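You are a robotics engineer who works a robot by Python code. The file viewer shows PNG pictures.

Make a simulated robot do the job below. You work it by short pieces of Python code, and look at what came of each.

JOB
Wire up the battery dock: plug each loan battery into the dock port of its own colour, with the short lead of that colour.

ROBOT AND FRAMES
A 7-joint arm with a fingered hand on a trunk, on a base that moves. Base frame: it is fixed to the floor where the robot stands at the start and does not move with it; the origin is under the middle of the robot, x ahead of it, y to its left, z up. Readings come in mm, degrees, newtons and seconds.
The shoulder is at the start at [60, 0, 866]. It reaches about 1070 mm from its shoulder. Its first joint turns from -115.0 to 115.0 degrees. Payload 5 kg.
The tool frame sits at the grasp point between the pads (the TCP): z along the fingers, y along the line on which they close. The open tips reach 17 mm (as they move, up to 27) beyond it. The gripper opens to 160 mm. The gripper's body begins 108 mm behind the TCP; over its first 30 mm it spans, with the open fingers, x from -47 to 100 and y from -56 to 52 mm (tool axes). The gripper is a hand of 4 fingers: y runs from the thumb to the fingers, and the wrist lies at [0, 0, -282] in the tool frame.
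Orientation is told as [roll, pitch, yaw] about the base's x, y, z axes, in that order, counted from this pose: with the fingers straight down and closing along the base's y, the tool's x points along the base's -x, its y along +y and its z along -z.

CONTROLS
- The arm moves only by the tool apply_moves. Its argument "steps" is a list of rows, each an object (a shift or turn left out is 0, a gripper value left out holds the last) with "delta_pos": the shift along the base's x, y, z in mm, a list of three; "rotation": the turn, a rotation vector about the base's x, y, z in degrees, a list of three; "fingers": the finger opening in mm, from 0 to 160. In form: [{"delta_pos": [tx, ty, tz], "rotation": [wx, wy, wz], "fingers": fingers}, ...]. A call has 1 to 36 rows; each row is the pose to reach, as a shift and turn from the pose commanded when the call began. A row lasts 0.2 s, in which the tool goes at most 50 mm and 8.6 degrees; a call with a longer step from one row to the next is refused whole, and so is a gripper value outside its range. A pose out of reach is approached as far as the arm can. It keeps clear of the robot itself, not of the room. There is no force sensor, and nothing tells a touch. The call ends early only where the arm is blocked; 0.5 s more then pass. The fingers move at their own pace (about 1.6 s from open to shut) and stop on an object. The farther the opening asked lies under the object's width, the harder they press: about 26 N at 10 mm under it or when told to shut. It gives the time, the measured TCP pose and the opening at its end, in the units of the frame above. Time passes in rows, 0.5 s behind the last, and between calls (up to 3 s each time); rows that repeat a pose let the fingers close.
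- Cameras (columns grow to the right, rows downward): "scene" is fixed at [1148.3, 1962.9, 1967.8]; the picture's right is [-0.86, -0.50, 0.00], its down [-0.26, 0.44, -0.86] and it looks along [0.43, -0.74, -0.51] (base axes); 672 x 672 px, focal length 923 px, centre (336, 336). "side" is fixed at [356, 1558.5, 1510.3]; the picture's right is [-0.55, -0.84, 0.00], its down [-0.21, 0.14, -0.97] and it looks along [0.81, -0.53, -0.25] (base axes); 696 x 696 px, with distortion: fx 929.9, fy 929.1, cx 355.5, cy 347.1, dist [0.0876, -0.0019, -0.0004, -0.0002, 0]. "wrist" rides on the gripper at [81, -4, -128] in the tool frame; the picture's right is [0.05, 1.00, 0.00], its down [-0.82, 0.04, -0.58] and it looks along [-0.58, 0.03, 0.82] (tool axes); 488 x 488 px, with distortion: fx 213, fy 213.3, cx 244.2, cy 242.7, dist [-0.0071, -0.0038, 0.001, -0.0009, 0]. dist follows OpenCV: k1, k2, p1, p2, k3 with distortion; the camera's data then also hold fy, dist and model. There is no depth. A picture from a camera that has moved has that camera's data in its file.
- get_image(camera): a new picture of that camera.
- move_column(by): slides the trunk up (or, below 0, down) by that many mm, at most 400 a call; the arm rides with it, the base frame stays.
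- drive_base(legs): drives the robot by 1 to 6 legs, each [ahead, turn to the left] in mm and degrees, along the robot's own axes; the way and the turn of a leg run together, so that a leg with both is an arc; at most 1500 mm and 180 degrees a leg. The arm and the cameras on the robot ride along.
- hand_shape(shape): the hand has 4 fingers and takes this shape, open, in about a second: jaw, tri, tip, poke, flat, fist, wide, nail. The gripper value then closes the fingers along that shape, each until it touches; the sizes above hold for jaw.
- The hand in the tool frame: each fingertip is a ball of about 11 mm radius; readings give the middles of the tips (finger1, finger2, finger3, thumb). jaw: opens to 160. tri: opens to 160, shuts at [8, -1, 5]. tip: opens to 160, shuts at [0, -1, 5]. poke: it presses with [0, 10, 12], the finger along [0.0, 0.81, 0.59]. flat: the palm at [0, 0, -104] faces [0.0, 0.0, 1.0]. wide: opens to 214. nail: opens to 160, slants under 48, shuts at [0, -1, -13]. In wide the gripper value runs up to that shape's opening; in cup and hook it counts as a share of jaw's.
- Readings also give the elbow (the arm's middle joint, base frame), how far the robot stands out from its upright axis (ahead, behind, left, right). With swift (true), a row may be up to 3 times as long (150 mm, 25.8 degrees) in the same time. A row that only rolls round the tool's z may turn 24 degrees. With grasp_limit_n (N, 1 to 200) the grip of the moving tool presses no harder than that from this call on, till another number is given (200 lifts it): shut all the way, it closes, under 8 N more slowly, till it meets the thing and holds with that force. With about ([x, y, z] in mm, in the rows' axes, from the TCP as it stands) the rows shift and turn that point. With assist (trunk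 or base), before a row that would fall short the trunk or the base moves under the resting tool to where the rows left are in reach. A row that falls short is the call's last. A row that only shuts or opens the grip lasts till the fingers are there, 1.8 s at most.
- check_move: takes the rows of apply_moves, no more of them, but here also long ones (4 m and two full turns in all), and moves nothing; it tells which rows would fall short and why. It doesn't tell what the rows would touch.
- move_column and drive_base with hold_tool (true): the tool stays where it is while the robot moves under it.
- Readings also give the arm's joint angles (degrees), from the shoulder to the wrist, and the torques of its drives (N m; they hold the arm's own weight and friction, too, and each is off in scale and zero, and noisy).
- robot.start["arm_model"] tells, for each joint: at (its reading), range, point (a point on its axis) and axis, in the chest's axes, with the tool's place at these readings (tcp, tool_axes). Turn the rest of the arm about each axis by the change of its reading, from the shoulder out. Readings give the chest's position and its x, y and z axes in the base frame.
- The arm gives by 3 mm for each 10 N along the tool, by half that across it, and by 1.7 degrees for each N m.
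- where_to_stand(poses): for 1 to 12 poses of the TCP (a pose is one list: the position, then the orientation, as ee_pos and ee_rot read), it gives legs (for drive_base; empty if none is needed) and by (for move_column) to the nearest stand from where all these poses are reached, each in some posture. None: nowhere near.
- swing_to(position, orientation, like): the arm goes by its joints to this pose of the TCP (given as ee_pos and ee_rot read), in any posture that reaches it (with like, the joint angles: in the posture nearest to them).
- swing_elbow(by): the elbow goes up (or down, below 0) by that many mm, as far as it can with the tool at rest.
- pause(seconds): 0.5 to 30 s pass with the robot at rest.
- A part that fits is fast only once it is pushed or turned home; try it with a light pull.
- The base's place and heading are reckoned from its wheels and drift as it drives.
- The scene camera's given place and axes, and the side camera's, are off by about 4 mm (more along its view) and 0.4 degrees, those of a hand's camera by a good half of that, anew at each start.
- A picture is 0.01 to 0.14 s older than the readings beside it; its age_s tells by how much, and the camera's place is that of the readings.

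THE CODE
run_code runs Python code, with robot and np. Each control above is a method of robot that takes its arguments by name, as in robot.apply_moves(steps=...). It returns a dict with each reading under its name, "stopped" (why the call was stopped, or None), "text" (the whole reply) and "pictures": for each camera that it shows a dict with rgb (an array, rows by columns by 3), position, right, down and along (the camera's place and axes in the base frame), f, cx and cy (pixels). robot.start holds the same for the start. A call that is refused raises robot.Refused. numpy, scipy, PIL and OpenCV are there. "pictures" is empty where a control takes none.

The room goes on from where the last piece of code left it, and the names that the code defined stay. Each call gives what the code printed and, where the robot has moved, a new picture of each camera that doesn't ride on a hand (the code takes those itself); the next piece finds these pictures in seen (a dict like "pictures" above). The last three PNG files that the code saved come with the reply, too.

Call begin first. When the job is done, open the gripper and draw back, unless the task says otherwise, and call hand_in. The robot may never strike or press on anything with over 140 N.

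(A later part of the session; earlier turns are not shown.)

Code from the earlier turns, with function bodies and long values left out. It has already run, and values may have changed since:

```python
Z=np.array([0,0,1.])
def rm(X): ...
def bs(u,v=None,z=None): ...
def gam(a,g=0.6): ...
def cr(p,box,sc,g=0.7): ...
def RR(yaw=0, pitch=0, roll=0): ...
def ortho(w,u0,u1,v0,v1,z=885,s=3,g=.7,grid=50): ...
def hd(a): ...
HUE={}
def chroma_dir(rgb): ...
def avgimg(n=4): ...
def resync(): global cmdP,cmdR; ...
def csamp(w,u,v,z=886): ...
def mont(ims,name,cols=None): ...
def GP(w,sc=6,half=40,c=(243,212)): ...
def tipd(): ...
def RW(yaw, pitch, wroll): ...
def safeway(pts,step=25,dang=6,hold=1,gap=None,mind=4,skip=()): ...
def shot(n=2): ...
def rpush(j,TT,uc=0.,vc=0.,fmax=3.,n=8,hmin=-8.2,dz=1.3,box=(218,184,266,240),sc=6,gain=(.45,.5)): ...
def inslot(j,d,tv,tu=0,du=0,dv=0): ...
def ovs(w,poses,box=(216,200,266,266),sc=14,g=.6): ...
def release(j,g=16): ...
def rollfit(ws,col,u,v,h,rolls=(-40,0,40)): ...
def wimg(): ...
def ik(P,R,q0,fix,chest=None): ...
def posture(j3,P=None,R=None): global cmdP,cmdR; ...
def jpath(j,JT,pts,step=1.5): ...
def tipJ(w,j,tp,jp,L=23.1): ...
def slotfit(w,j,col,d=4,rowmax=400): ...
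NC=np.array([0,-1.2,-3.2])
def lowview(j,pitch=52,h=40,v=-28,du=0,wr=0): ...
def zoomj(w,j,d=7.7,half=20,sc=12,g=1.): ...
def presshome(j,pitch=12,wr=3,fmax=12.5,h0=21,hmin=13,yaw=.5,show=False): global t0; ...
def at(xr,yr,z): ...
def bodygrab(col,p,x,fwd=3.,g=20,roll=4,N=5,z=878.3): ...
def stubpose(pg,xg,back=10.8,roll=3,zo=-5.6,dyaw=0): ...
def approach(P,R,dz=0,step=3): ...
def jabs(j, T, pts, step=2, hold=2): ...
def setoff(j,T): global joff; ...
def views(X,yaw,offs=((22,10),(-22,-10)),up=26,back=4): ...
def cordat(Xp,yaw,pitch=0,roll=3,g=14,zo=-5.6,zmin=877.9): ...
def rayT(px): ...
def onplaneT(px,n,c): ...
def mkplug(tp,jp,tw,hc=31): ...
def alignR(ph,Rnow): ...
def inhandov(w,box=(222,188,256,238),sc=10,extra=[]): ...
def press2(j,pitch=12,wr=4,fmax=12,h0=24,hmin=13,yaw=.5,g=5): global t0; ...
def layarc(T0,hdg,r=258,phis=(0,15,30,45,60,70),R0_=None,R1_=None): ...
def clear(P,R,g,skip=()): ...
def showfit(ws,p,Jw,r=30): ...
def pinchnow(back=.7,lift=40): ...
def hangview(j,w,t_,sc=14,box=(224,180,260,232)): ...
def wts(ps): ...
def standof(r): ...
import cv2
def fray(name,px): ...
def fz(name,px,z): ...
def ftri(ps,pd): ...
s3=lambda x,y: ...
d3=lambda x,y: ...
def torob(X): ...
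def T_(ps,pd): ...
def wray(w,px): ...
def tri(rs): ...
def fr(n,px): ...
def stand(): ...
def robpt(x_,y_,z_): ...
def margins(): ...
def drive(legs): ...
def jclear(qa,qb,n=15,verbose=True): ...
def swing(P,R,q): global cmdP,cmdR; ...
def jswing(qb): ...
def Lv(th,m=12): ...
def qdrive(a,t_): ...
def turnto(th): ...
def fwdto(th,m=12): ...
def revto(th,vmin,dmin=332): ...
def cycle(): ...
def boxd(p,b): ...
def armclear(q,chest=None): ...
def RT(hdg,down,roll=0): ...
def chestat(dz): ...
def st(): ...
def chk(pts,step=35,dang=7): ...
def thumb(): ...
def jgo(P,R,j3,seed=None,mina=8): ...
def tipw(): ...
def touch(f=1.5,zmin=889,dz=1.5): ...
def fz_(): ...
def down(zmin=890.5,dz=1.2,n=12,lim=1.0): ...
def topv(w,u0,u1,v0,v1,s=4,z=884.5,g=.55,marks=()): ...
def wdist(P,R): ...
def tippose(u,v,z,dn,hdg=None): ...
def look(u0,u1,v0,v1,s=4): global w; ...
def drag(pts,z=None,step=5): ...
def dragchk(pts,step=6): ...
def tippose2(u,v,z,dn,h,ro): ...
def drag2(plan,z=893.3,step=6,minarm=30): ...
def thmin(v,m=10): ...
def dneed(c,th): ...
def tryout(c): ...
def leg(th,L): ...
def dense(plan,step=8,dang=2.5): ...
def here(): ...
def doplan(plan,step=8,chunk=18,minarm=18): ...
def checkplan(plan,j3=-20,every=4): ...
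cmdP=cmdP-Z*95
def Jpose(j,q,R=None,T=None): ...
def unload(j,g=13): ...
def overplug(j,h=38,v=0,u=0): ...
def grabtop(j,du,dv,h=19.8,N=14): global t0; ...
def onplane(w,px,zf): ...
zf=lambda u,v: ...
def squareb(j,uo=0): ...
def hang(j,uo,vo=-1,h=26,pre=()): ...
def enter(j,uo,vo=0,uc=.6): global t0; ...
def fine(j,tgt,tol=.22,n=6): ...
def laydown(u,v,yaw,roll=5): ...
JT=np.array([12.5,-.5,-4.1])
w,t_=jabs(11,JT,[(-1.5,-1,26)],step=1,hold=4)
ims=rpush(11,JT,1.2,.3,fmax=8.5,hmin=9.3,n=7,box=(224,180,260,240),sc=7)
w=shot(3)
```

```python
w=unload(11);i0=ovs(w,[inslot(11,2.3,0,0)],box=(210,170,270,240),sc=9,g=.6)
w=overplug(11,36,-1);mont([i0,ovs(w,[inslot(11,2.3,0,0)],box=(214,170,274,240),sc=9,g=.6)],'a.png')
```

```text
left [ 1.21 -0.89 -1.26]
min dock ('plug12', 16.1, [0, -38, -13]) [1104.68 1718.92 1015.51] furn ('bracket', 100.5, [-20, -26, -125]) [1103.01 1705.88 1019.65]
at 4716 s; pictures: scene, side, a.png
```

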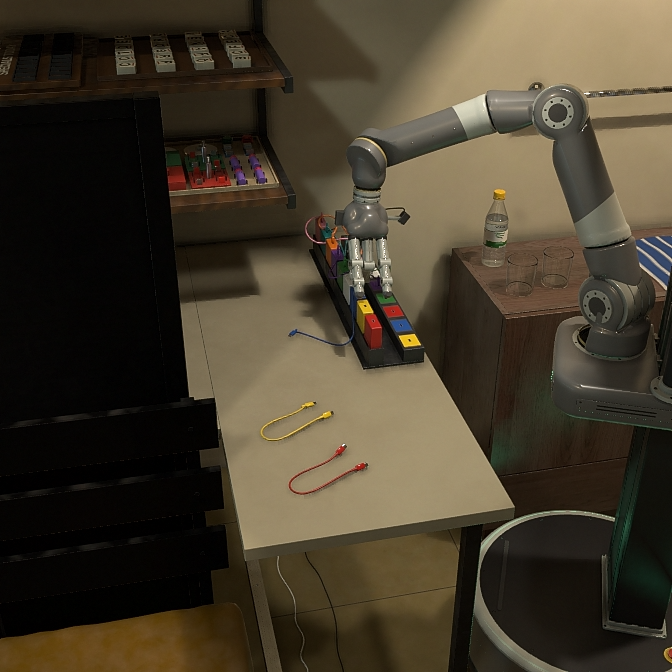

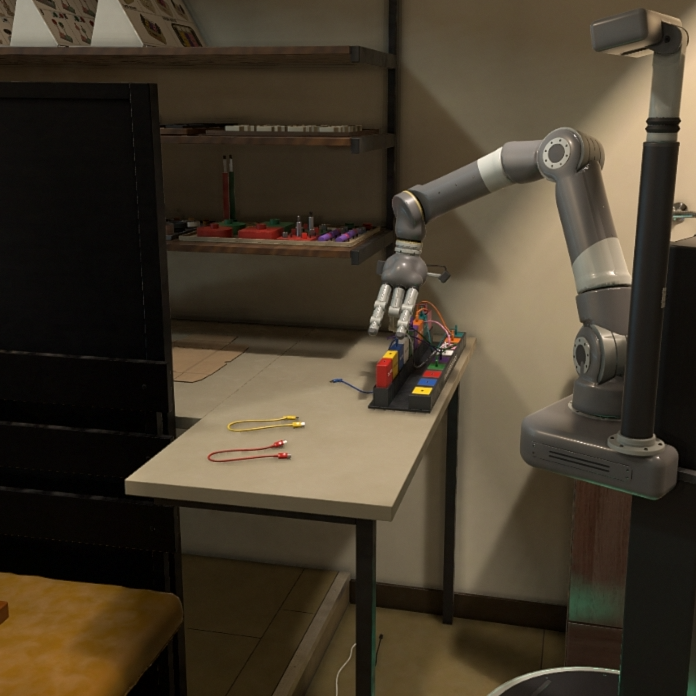

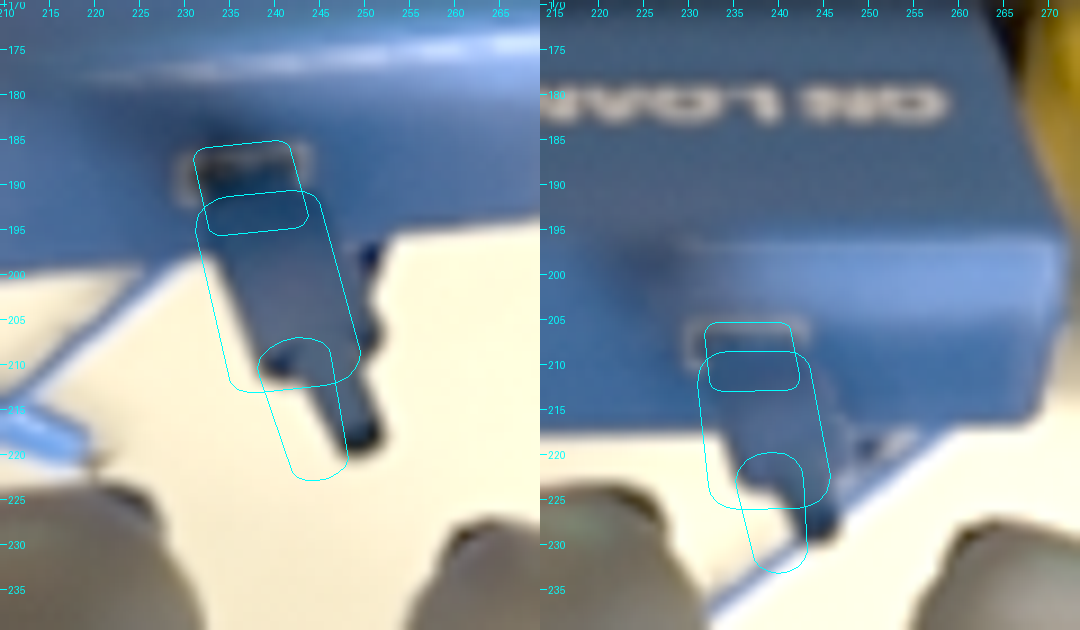

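```python
grabtop(11,-1.8,-.9,19.6)
```

```text
[-1.17 -1.59 28.05]
[-1.61 -1.01 19.84]
[-1.34 -1.   20.24] [-0.62 -0.18 -0.92] 27.7
[-0.33 -0.09 20.2 ] [ 0.27 -0.57 -2.06] 27.7
[ 0.83  0.87 20.28] [ 0.29 -0.7  -1.66] 27.7
[ 0.18  0.1  20.66] [-1.25 -0.91 -1.87] 27.7
at 4725 s; pictures: scene, side, a.png
```

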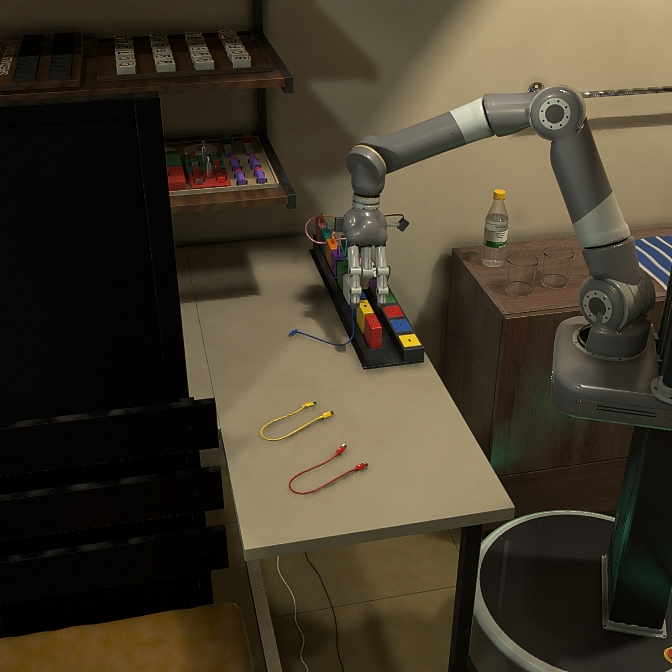

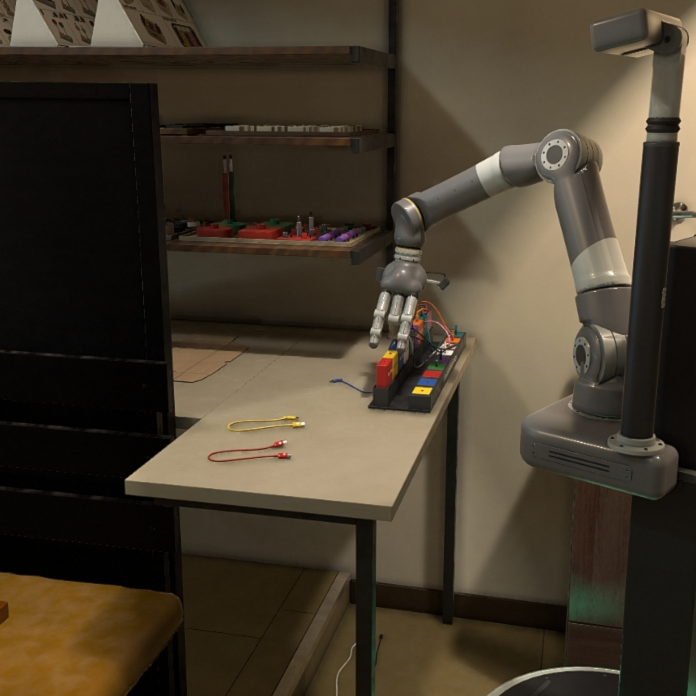

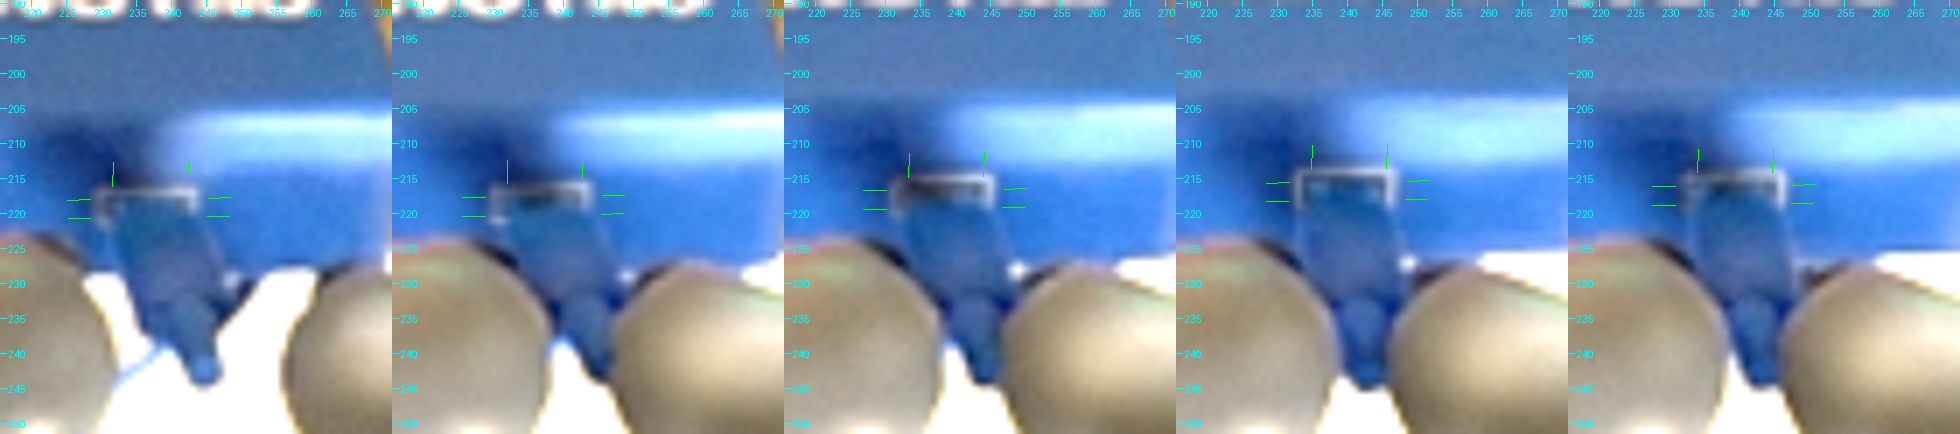

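```python
ims=rpush(11,NC,.5,0,fmax=13,hmin=13.3,n=12,box=(220,195,270,250),sc=5);mont(ims,'a.png')
```

```text
[ 0.36 -0.34 20.33] [-0.79 -1.92 -3.11] 27.7
[ 0.24 -0.58 19.62] [-0.49 -1.57 -5.17] 27.7
[-0.19 -0.12 18.76] [-0.77 -1.25 -5.7 ] 27.7
[-0.01  0.02 18.1 ] [-0.05 -1.19 -7.82] 27.7
[ 0.04  0.02 17.38] [-0.01 -0.7  -9.33] 27.7
[ 0.46  0.13 14.61] [-0.29 -0.81 -6.6 ] 27.7
[ 0.4   0.12 14.2 ] [ 0.61 -0.48 -8.53] 27.7
[ 0.77  0.21 14.09] [ 1.7  -0.53 -9.56] 27.7
[ 0.73 -0.11 13.71] [ 0.28 -2.2  -9.99] 27.0
[ 0.93  0.1  13.3 ] [  0.34  -1.31 -12.01] 27.0
[ 0.93  0.42 12.13] [  0.52  -0.71 -12.92] 27.799999999999997
at 4731 s; pictures: scene, side, a.png
```

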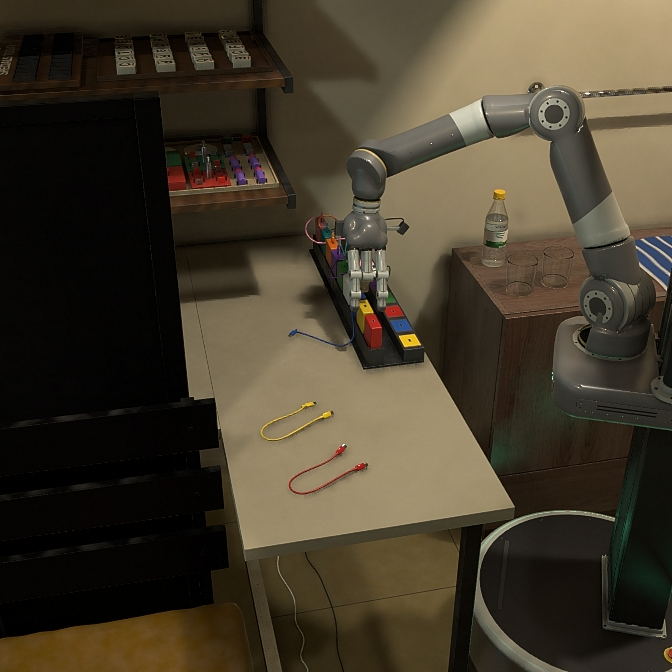

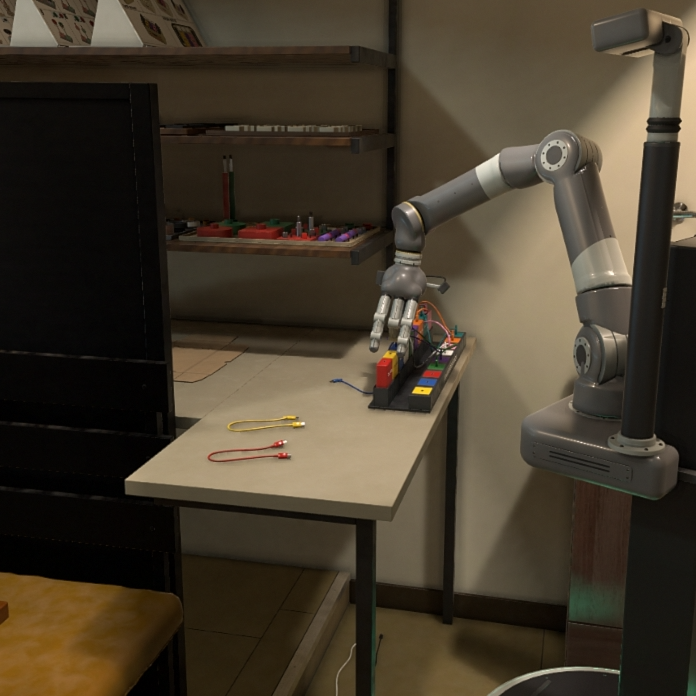

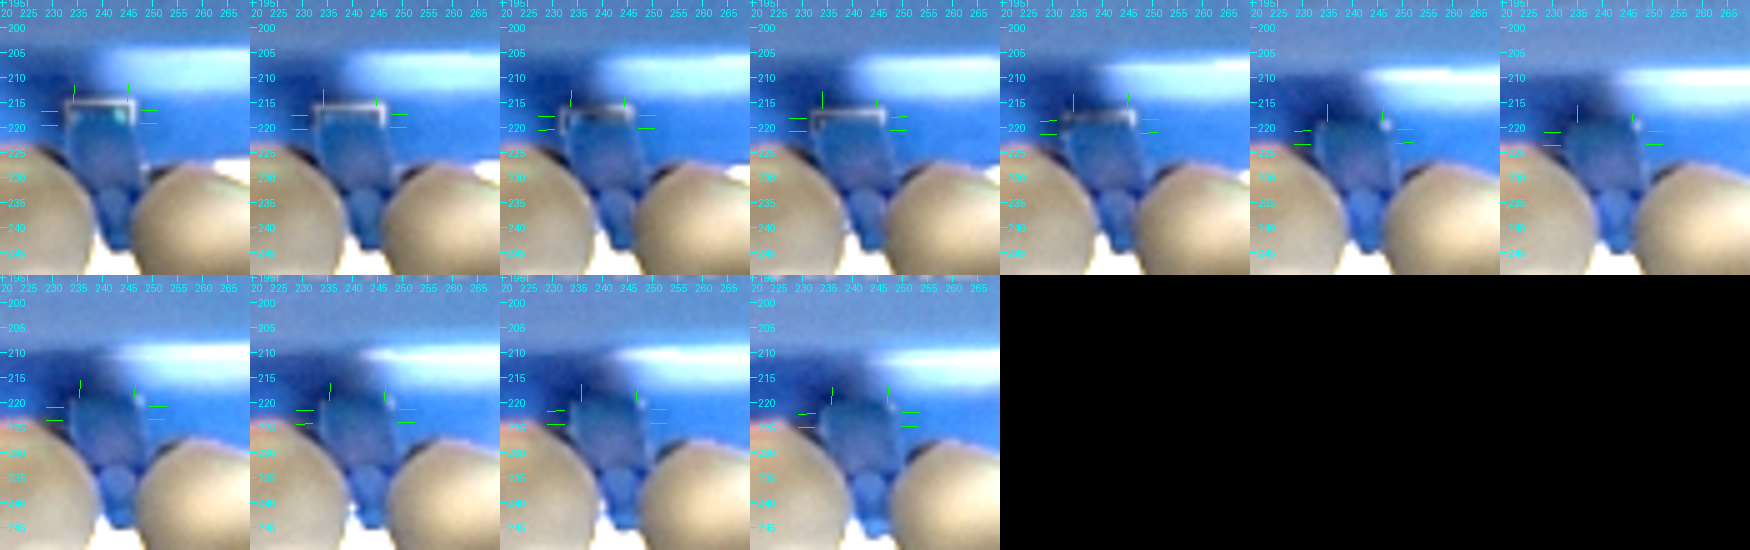

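```python
i0=release(11);w=lowview(11);mont([i0,zoomj(w,11,g=.7),cv2.resize(gam(w['rgb'],.7),None,fx=1.4,fy=1.4)],'a.png');st()
```

```text
left [-0.1  -0.11 -2.48]
min dock ('plug11', 20.2, [0, -21, -14]) [1103.85 1684.81 1008.36] furn ('bracket', 118.0, [-20, -26, -125]) [1103.85 1684.81 1015.86]
Traceback (most recent call last):
  File "code732", line 1, in <module>
    i0=release(11);w=lowview(11);mont([i0,zoomj(w,11,g=.7),cv2.resize(gam(w['rgb'],.7),None,fx=1.4,fy=1.4)],'a.png');st()
                                 ~~~~^^^^^^^^^^^^^^^^^^^^^^^^^^^^^^^^^^^^^^^^^^^^^^^^^^^^^^^^^^^^^^^^^^^^^^^^^^^^^^^
  File "code158", line 3, in mont
    w_=max(i.shape[1] for i in ims);cols=min(cols or len(ims),max(1,1990//w_));_mont(ims,name,cols)
  File "code158", line 3, in <genexpr>
    w_=max(i.shape[1] for i in ims);cols=min(cols or len(ims),max(1,1990//w_));_mont(ims,name,cols)
           ^^^^^^^
AttributeError: 'list' object has no attribute 'shape'
at 4740 s; pictures: scene, side
```

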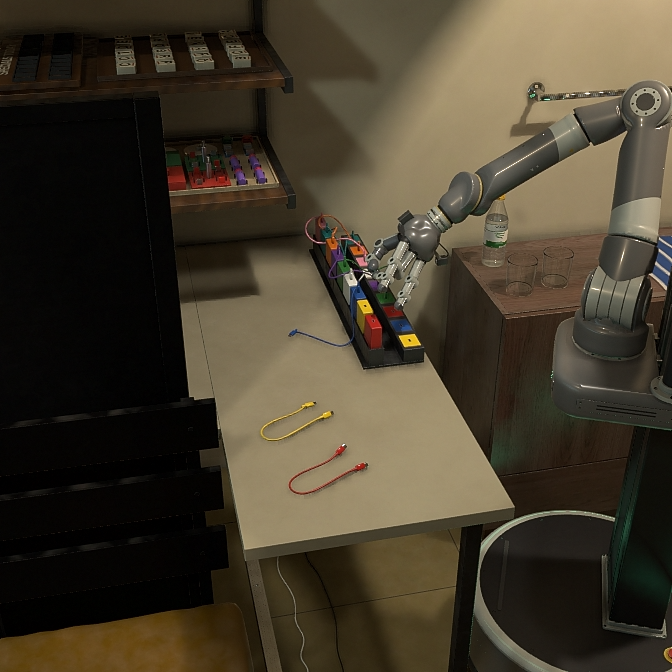

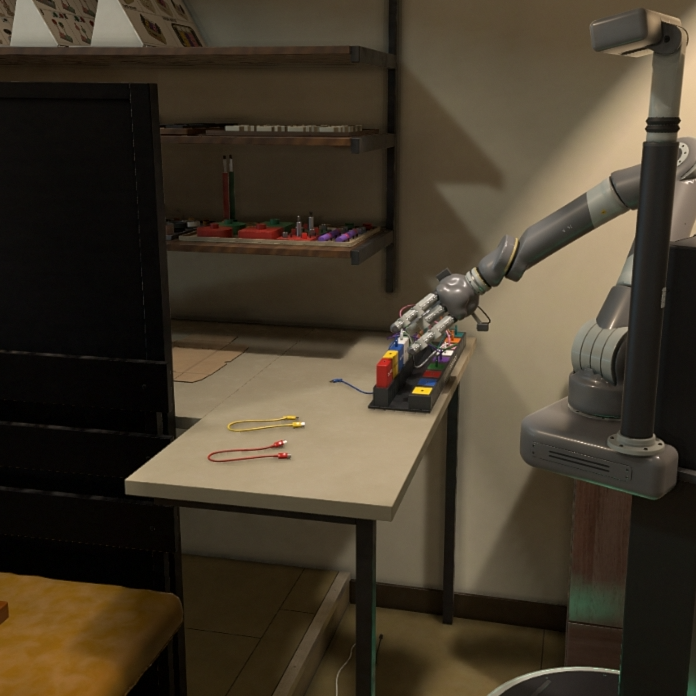

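```python
mont([i0]+zoomj(w,11,g=.7),'b.png');st()
pts=[(cmdP+Z*60,RW(.5,30,0)),(bs(1000,1760,1090),RR(0,10,4)),(bs(830,1850,1000),RR(10,0,4))]
print(chk(pts));safeway(pts,step=30,dang=6,hold=2);st()
w=avgimg(3);mont([topv(w,700,950,1760,2010,s=4,g=.7),cv2.resize(gam(w['rgb'],.7),None,fx=2,fy=2)],'a.png')
```

```text
[ 104.8   34.3   89.9  132.5   20.3   13.7 -168.1] elbow [1003. 1130. 1388.] arm (np.float64(80.3), 'wrist', 'cords') chest 1069.5
15 True 
True
min dock ('plug11', 46.2, [0, -26, -2]) [1104.77 1678.56 1035.69] furn ('bracket', 142.4, [0, -62, -47]) [1041.91 1727.42 1086.28]
[  12.1   41.6   55.    79.7  -56.6   90.1 -109. ] elbow [ 954. 1477. 1339.] arm (np.float64(200.0), 'wrist', 'panel') chest 1069.4
at 4745 s; pictures: scene, side, b.png, a.png
```

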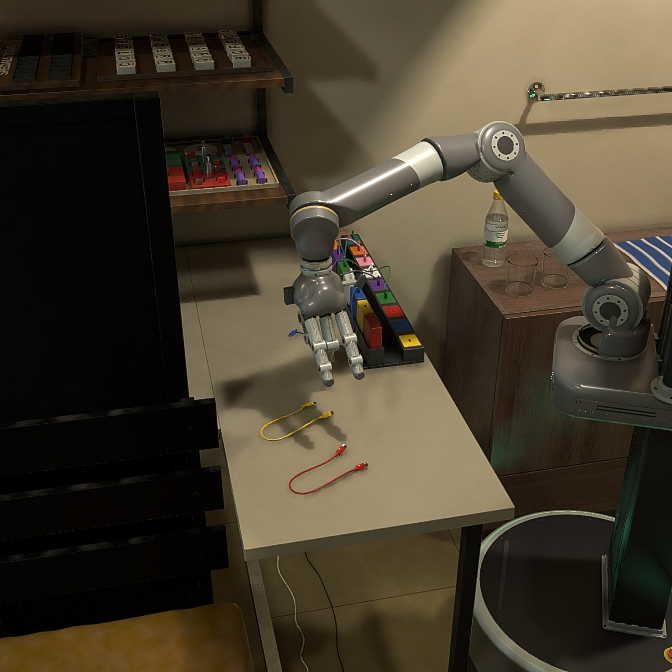

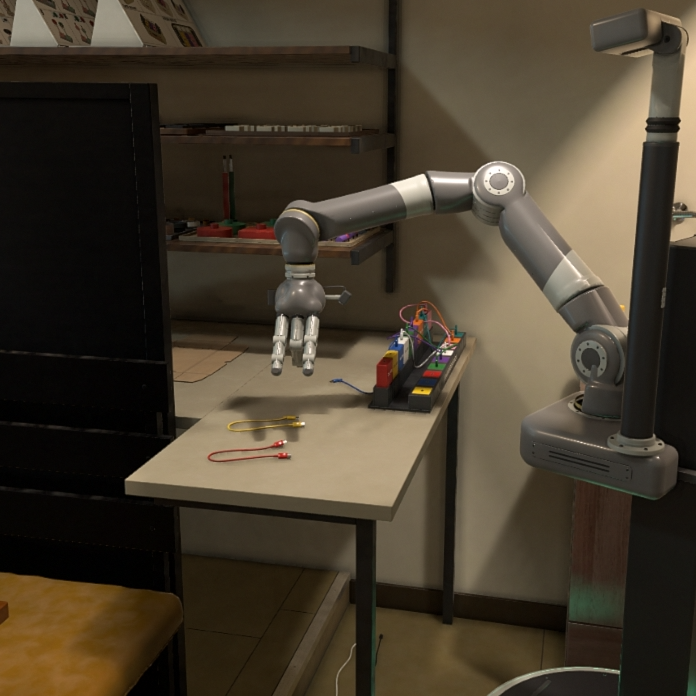

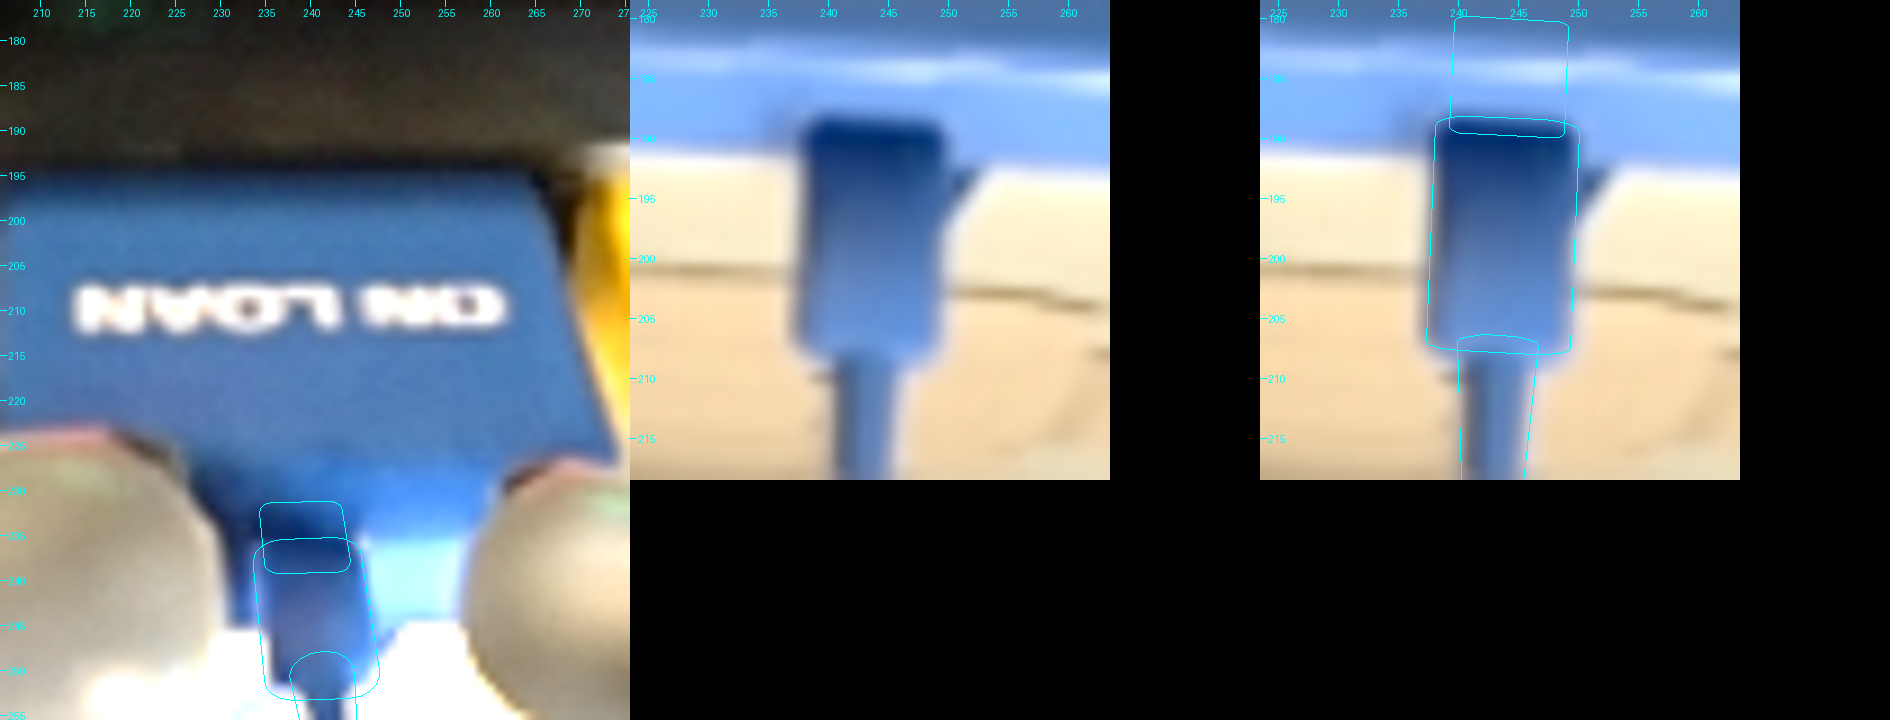

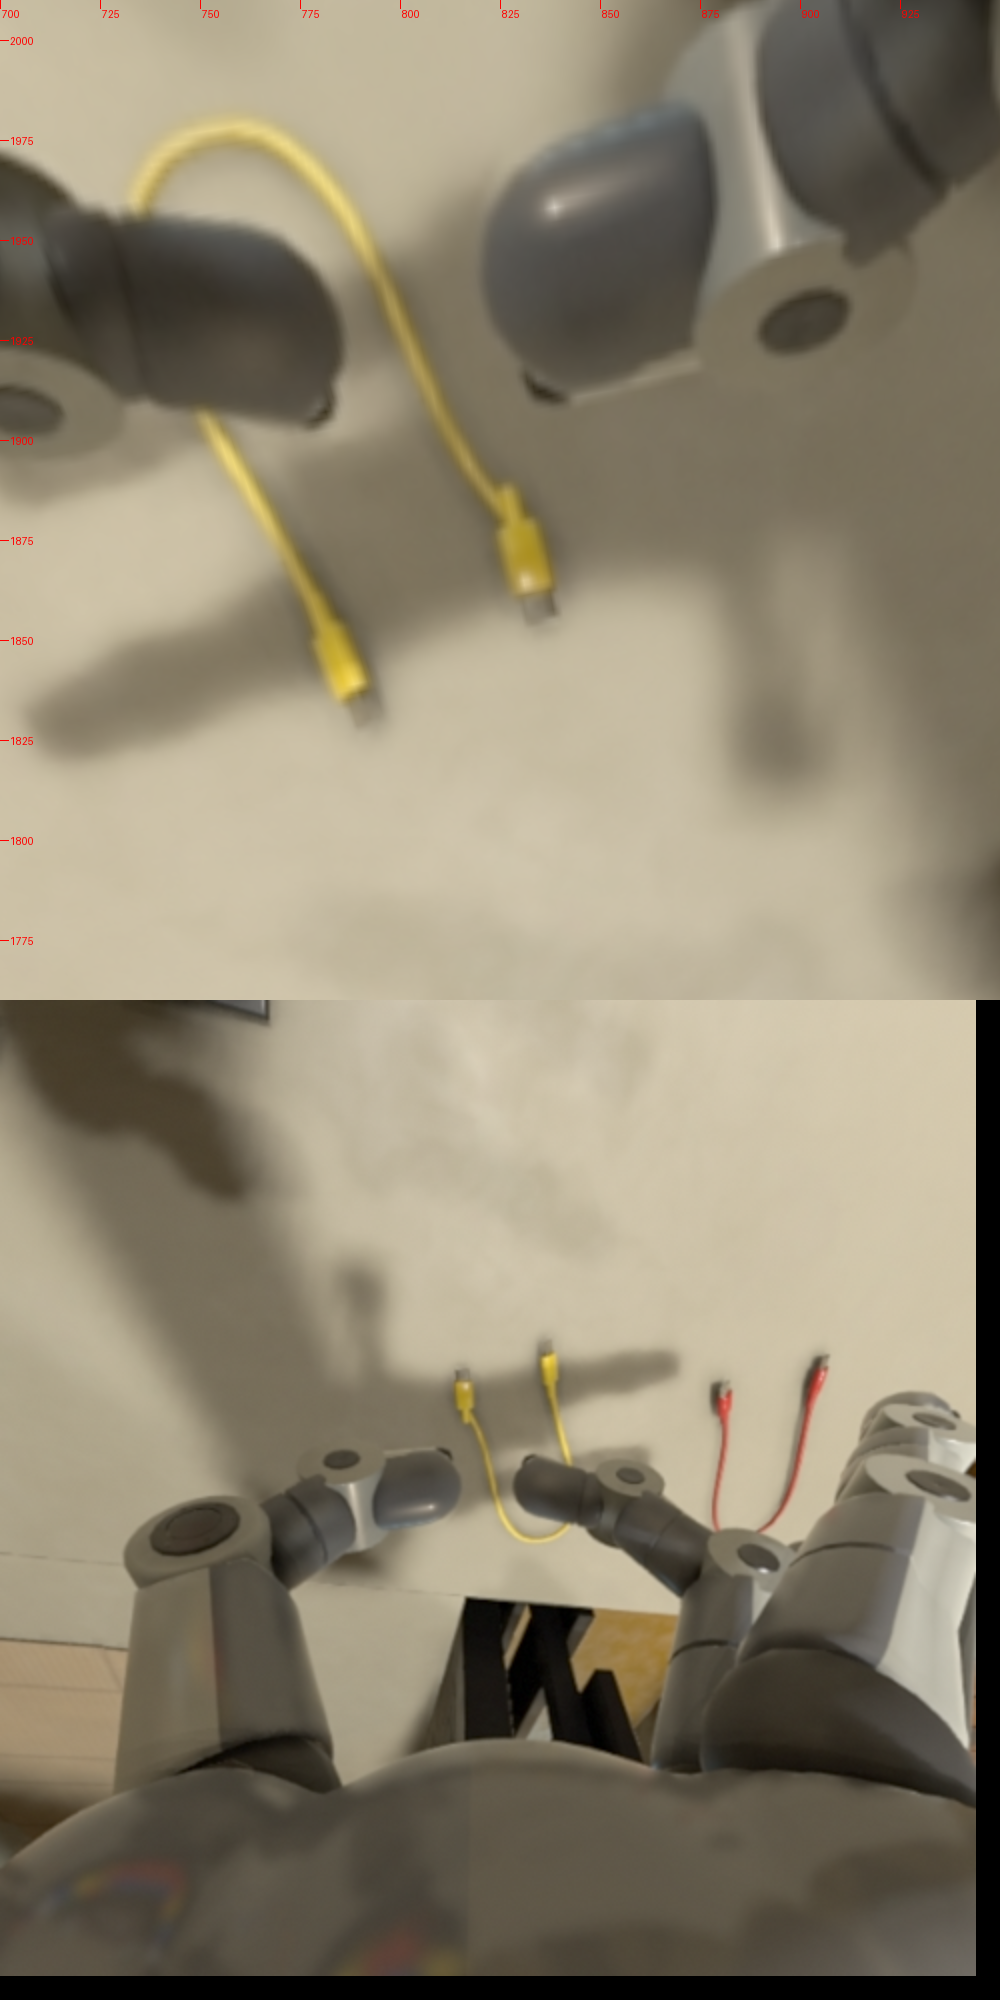

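```python
HUE['yellow']=(chroma_dir(csamp(w,831,1872)),.06,.75);print(HUE['yellow'],HUE['blue'])
posture(25);resync()
ws=views(bs(821,1889,884.5),35,offs=((0,10),(0,-2)))
p,x=rollfit(ws,'yellow',831,1870,284,rolls=(-15,0,15));Jw=p[0]-15.4*p[1][:,0];print(x,rm(Jw));showfit(ws,p,Jw);st()
```

```text
(array([ 0.56,  0.24, -0.79]), 0.06, 0.75) (array([-0.64, -0.12,  0.76]), 0.04, 0.6)
like [  -5.   33.   25.   79.  -34.   84. -120.] 0.0 elbow [ 878. 1471. 1375.]
None [-4.6, 33.2, 26.2, 79.3, -35.4, 85.0, -119.7] [ 0.24 -0.43  0.7 ]
min dock ('bats', 117.9, [88, -4, -137]) [ 819.58 1888.97  917.46] furn ('panel', 127.7, [0, 0, -290]) [ 818.71 1892.28  910.5 ]
min dock ('bats', 117.4, [88, -4, -137]) [ 818.71 1892.28  910.5 ] furn ('panel', 133.2, [0, 0, -290]) [ 818.71 1892.28  910.5 ]
fit [ 831.26 1871.16  885.52  286.81   -0.     15.09] 97.3
fit [ 831.25 1871.13  885.57  286.53   -0.      7.21] 95.0
fit [ 831.28 1871.16  885.64  286.74    0.     14.59] 97.4
[ 831.28 1871.16  885.64  286.74    0.     14.59] [ 829.06 1878.53  885.64]
[  -8.5   43.1   27.2   77.2  -42.8   74.8 -132.5] elbow [ 878. 1521. 1330.] arm (np.float64(160.8), 'wrist', 'panel') chest 1069.0
at 4752 s; pictures: scene, side, a.png
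```

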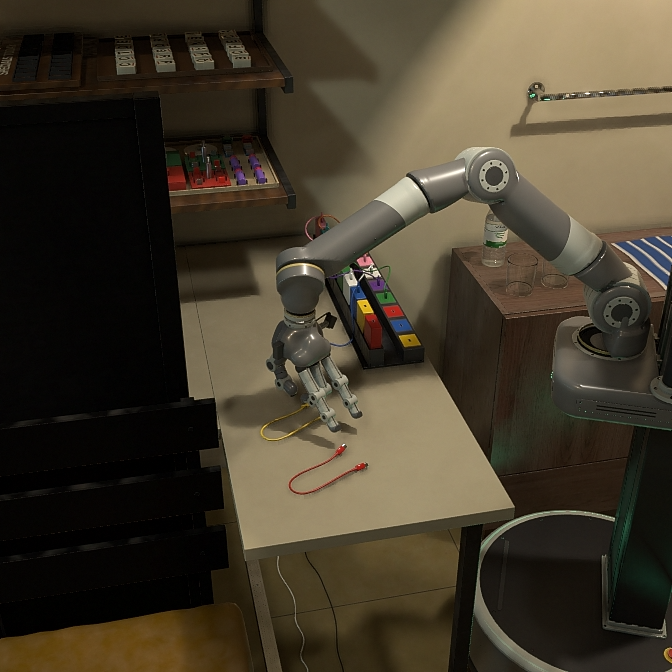

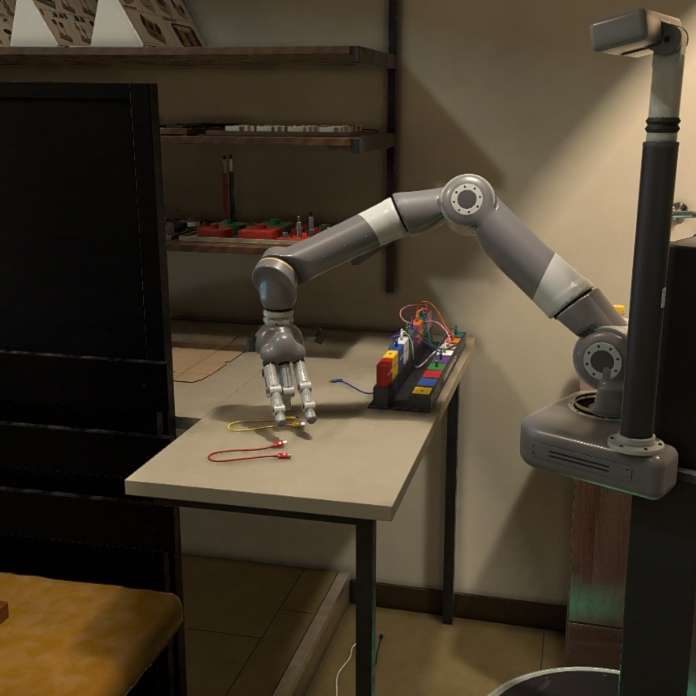

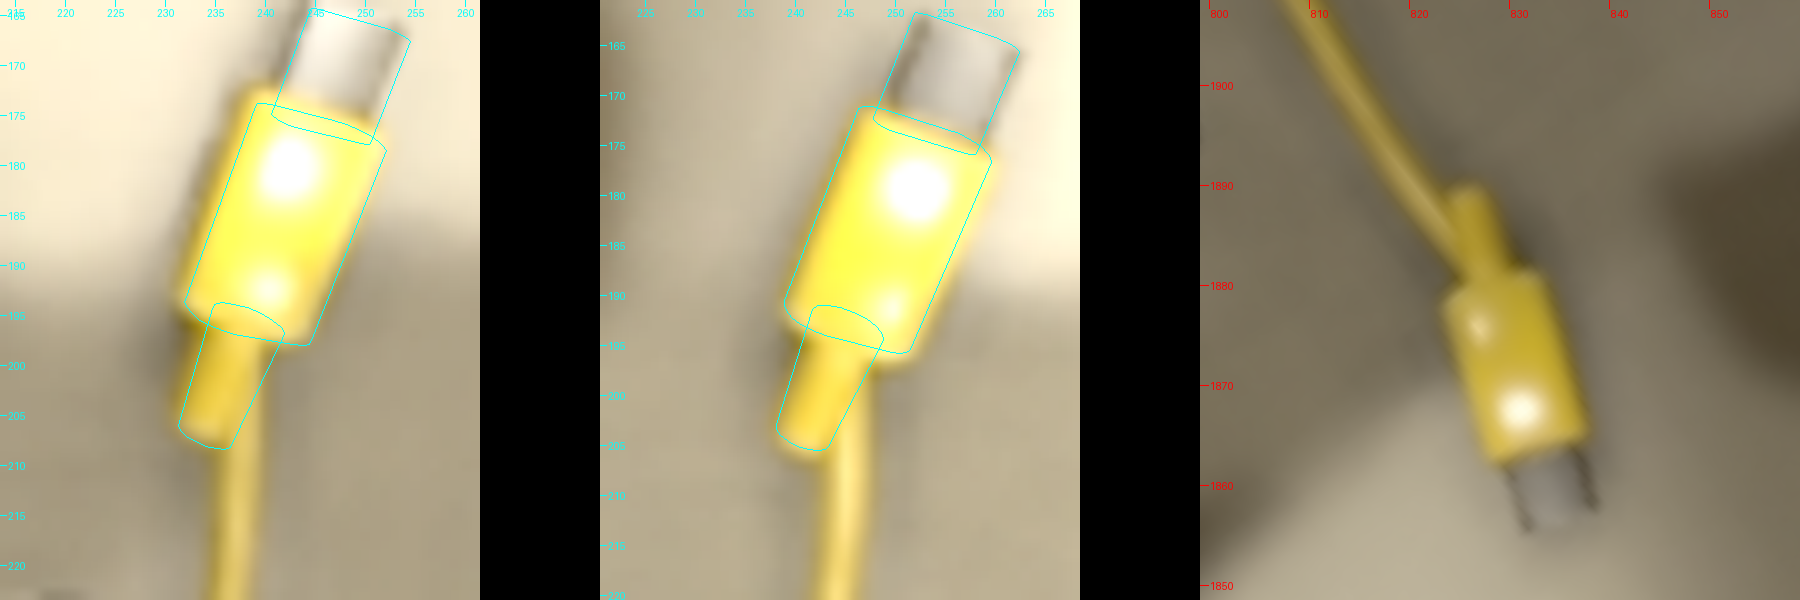

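```python
Xp=Jw+hd(127)*12.3;Xp[2]=884.5
w=cordat(Xp,36,roll=5)
q=rm(Jw);mont([GP(w,9),ortho(w,q[0]-35,q[0]+25,q[1]-30,q[1]+30,z=885,s=12,grid=10)],'a.png')
```

```text
min dock ('bats', 105.1, [88, -4, -137]) [ 821.23 1885.97  894.81] furn ('panel', 143.7, [0, 0, -290]) [ 821.23 1885.97  894.81]
min dock ('bats', 101.2, [88, -4, -137]) [ 821.23 1885.97  883.81] furn ('panel', 143.7, [0, 0, -290]) [ 821.23 1885.97  892.06]
[ 821.83 1887.66  879.73] pinch pt [-0.68  0.12 -4.77] J [11.61 -0.07 -5.98]
at 4756 s; pictures: scene, side, a.png
```

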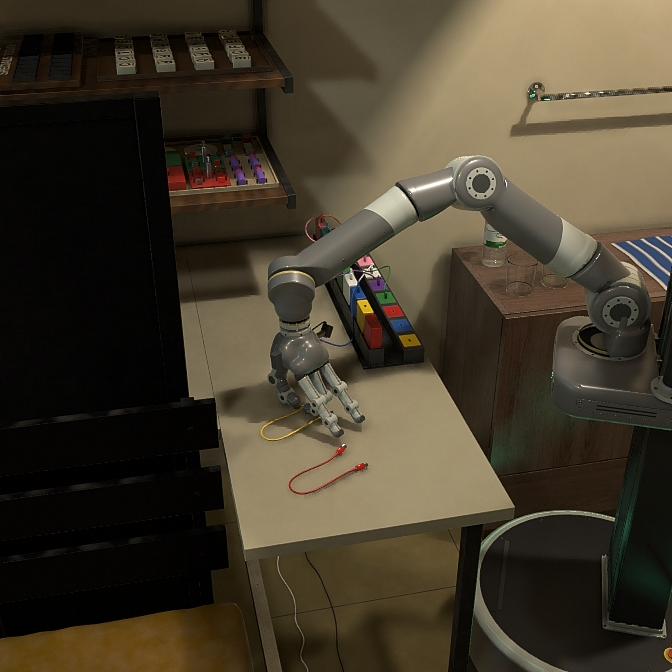

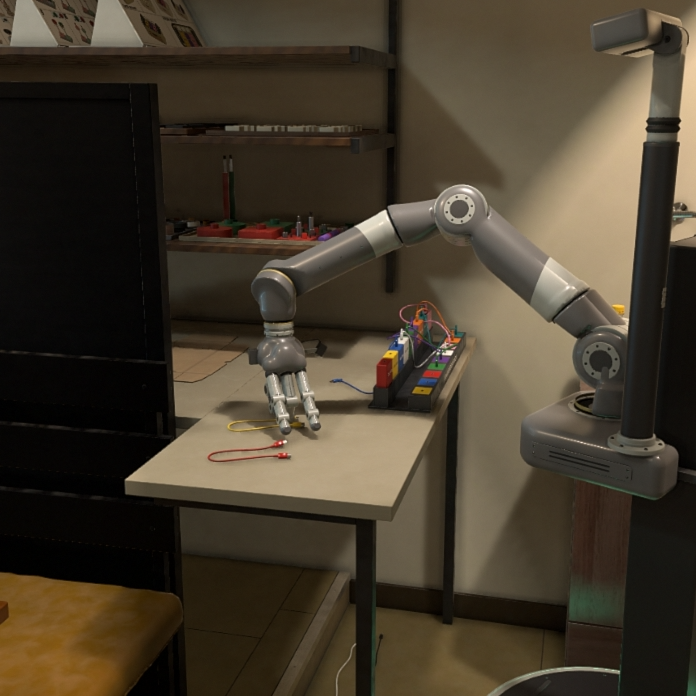

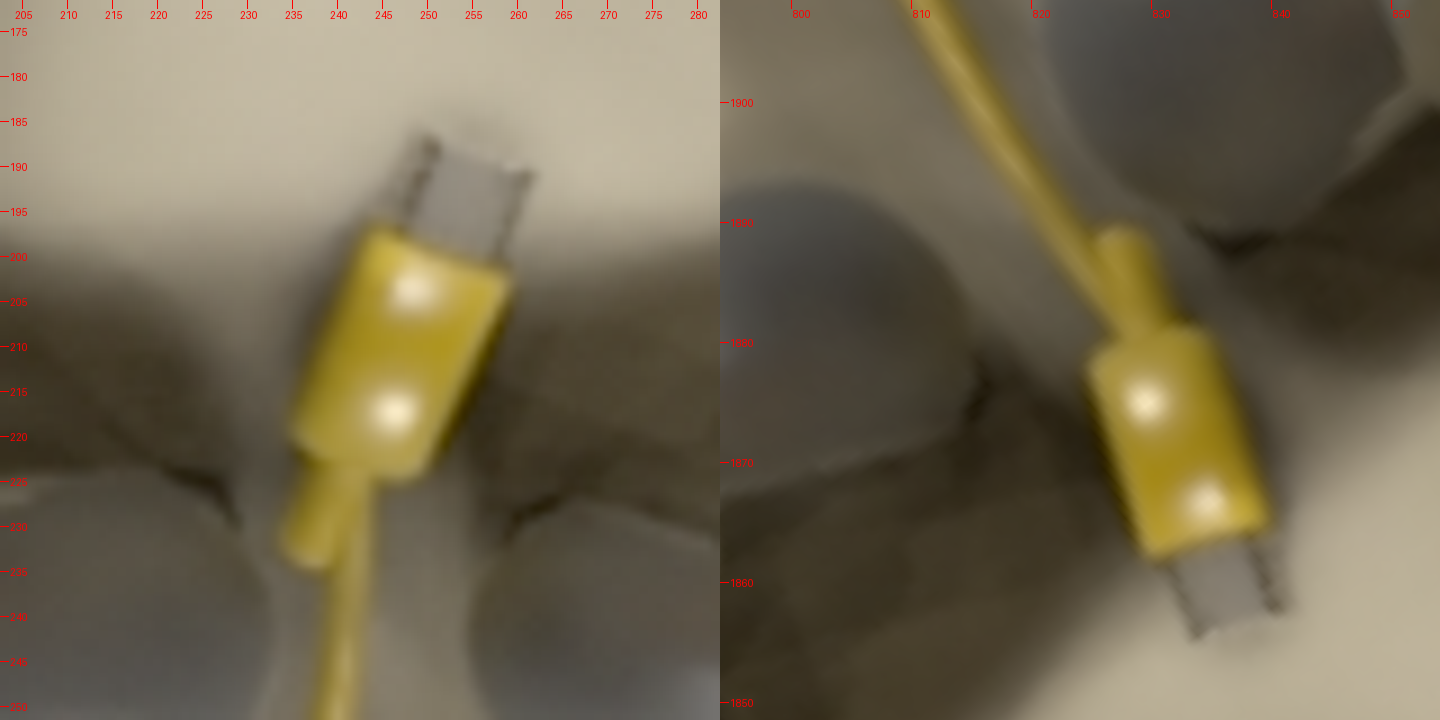

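```python
pinchnow(1.1)
```

```text
shut 19.9
18.1
at 4761 s; pictures: scene, side, a.png
```

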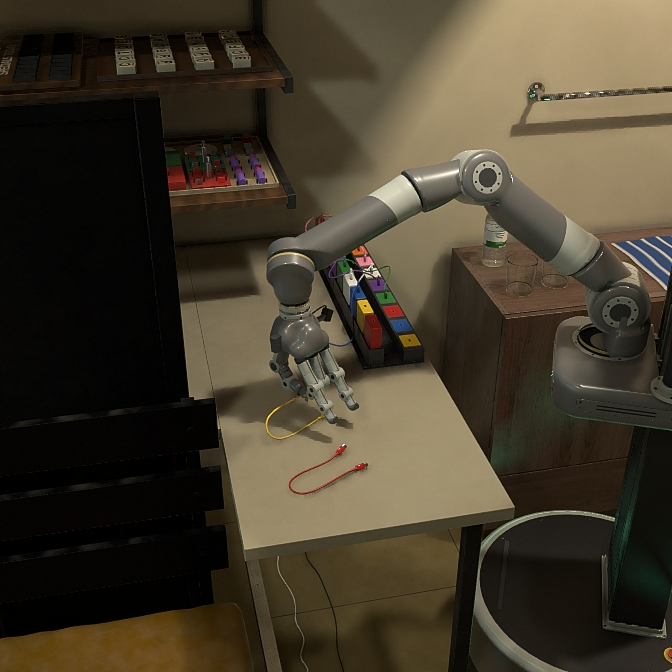

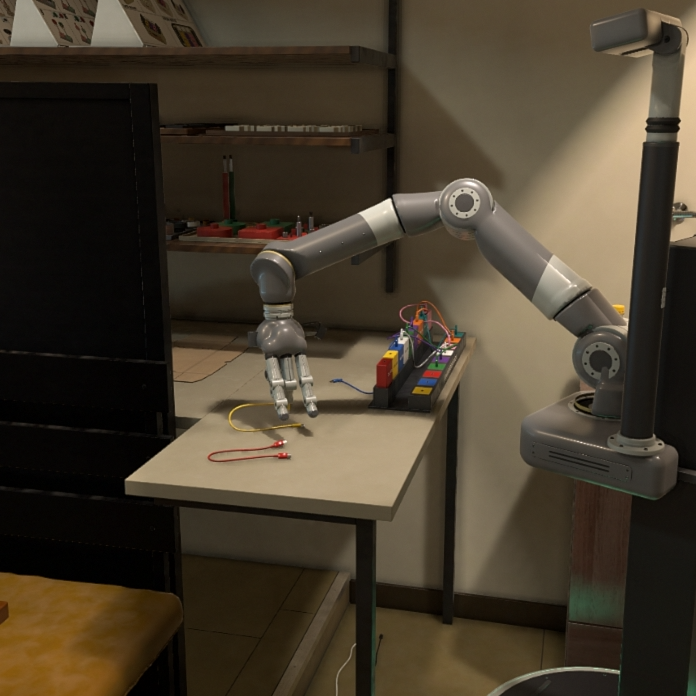

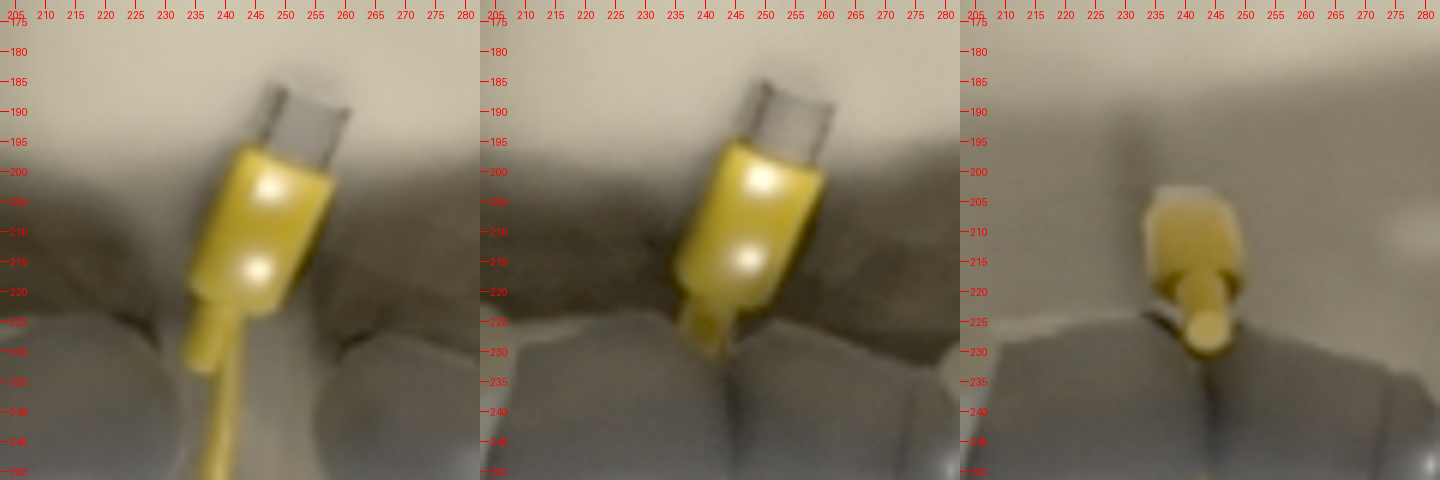

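```python
j=10
pts=[(cmdP+Z*50+hd(0)*10,RR(25,3,5)),(bs(930,1830,1040),RR(5,12,8))]
safeway(pts,step=15,dang=4,hold=1);st();i0=GP(wimg())
pts=[Jpose(j,(0,60,70)),Jpose(j,(0,-22,44))]
if chk(pts):
    safeway(pts,step=15,dang=4,hold=3);st();setoff(j,JT)
w=shot(3);print(tipd());mont([i0,cr(w['rgb'],(205,165,285,245),8,.6),cv2.resize(gam(w['rgb'],.7),None,fx=1.3,fy=1.3)],'a.png')
```

```text
min dock ('bats', 114.4, [0, -33, -13]) [ 930. 1830. 1040.] furn ('panel', 148.0, [0, 0, -290]) [ 822.92 1886.56  930.4 ]
[  14.2   23.9   30.2   89.4  -20.2   71.4 -128.1] elbow [ 917. 1397. 1408.] arm (np.float64(197.6), 'wrist', 'bats') chest 1069.0
7 True 
min dock ('plug11', 29.3, [0, -33, -13]) [1038.3  1697.11 1025.68] furn ('bracket', 116.1, [-20, -26, -125]) [1037.61 1779.11 1051.68]
[  41.7    9.3   31.   112.6    7.7   59.1 -155. ] elbow [ 892. 1296. 1445.] arm (np.float64(122.7), 'wrist', 'cords') chest 1069.0
joff [-0.91 -1.62  0.81] [  0.97 -20.38  43.11]
17.5
at 4770 s; pictures: scene, side, a.png
```

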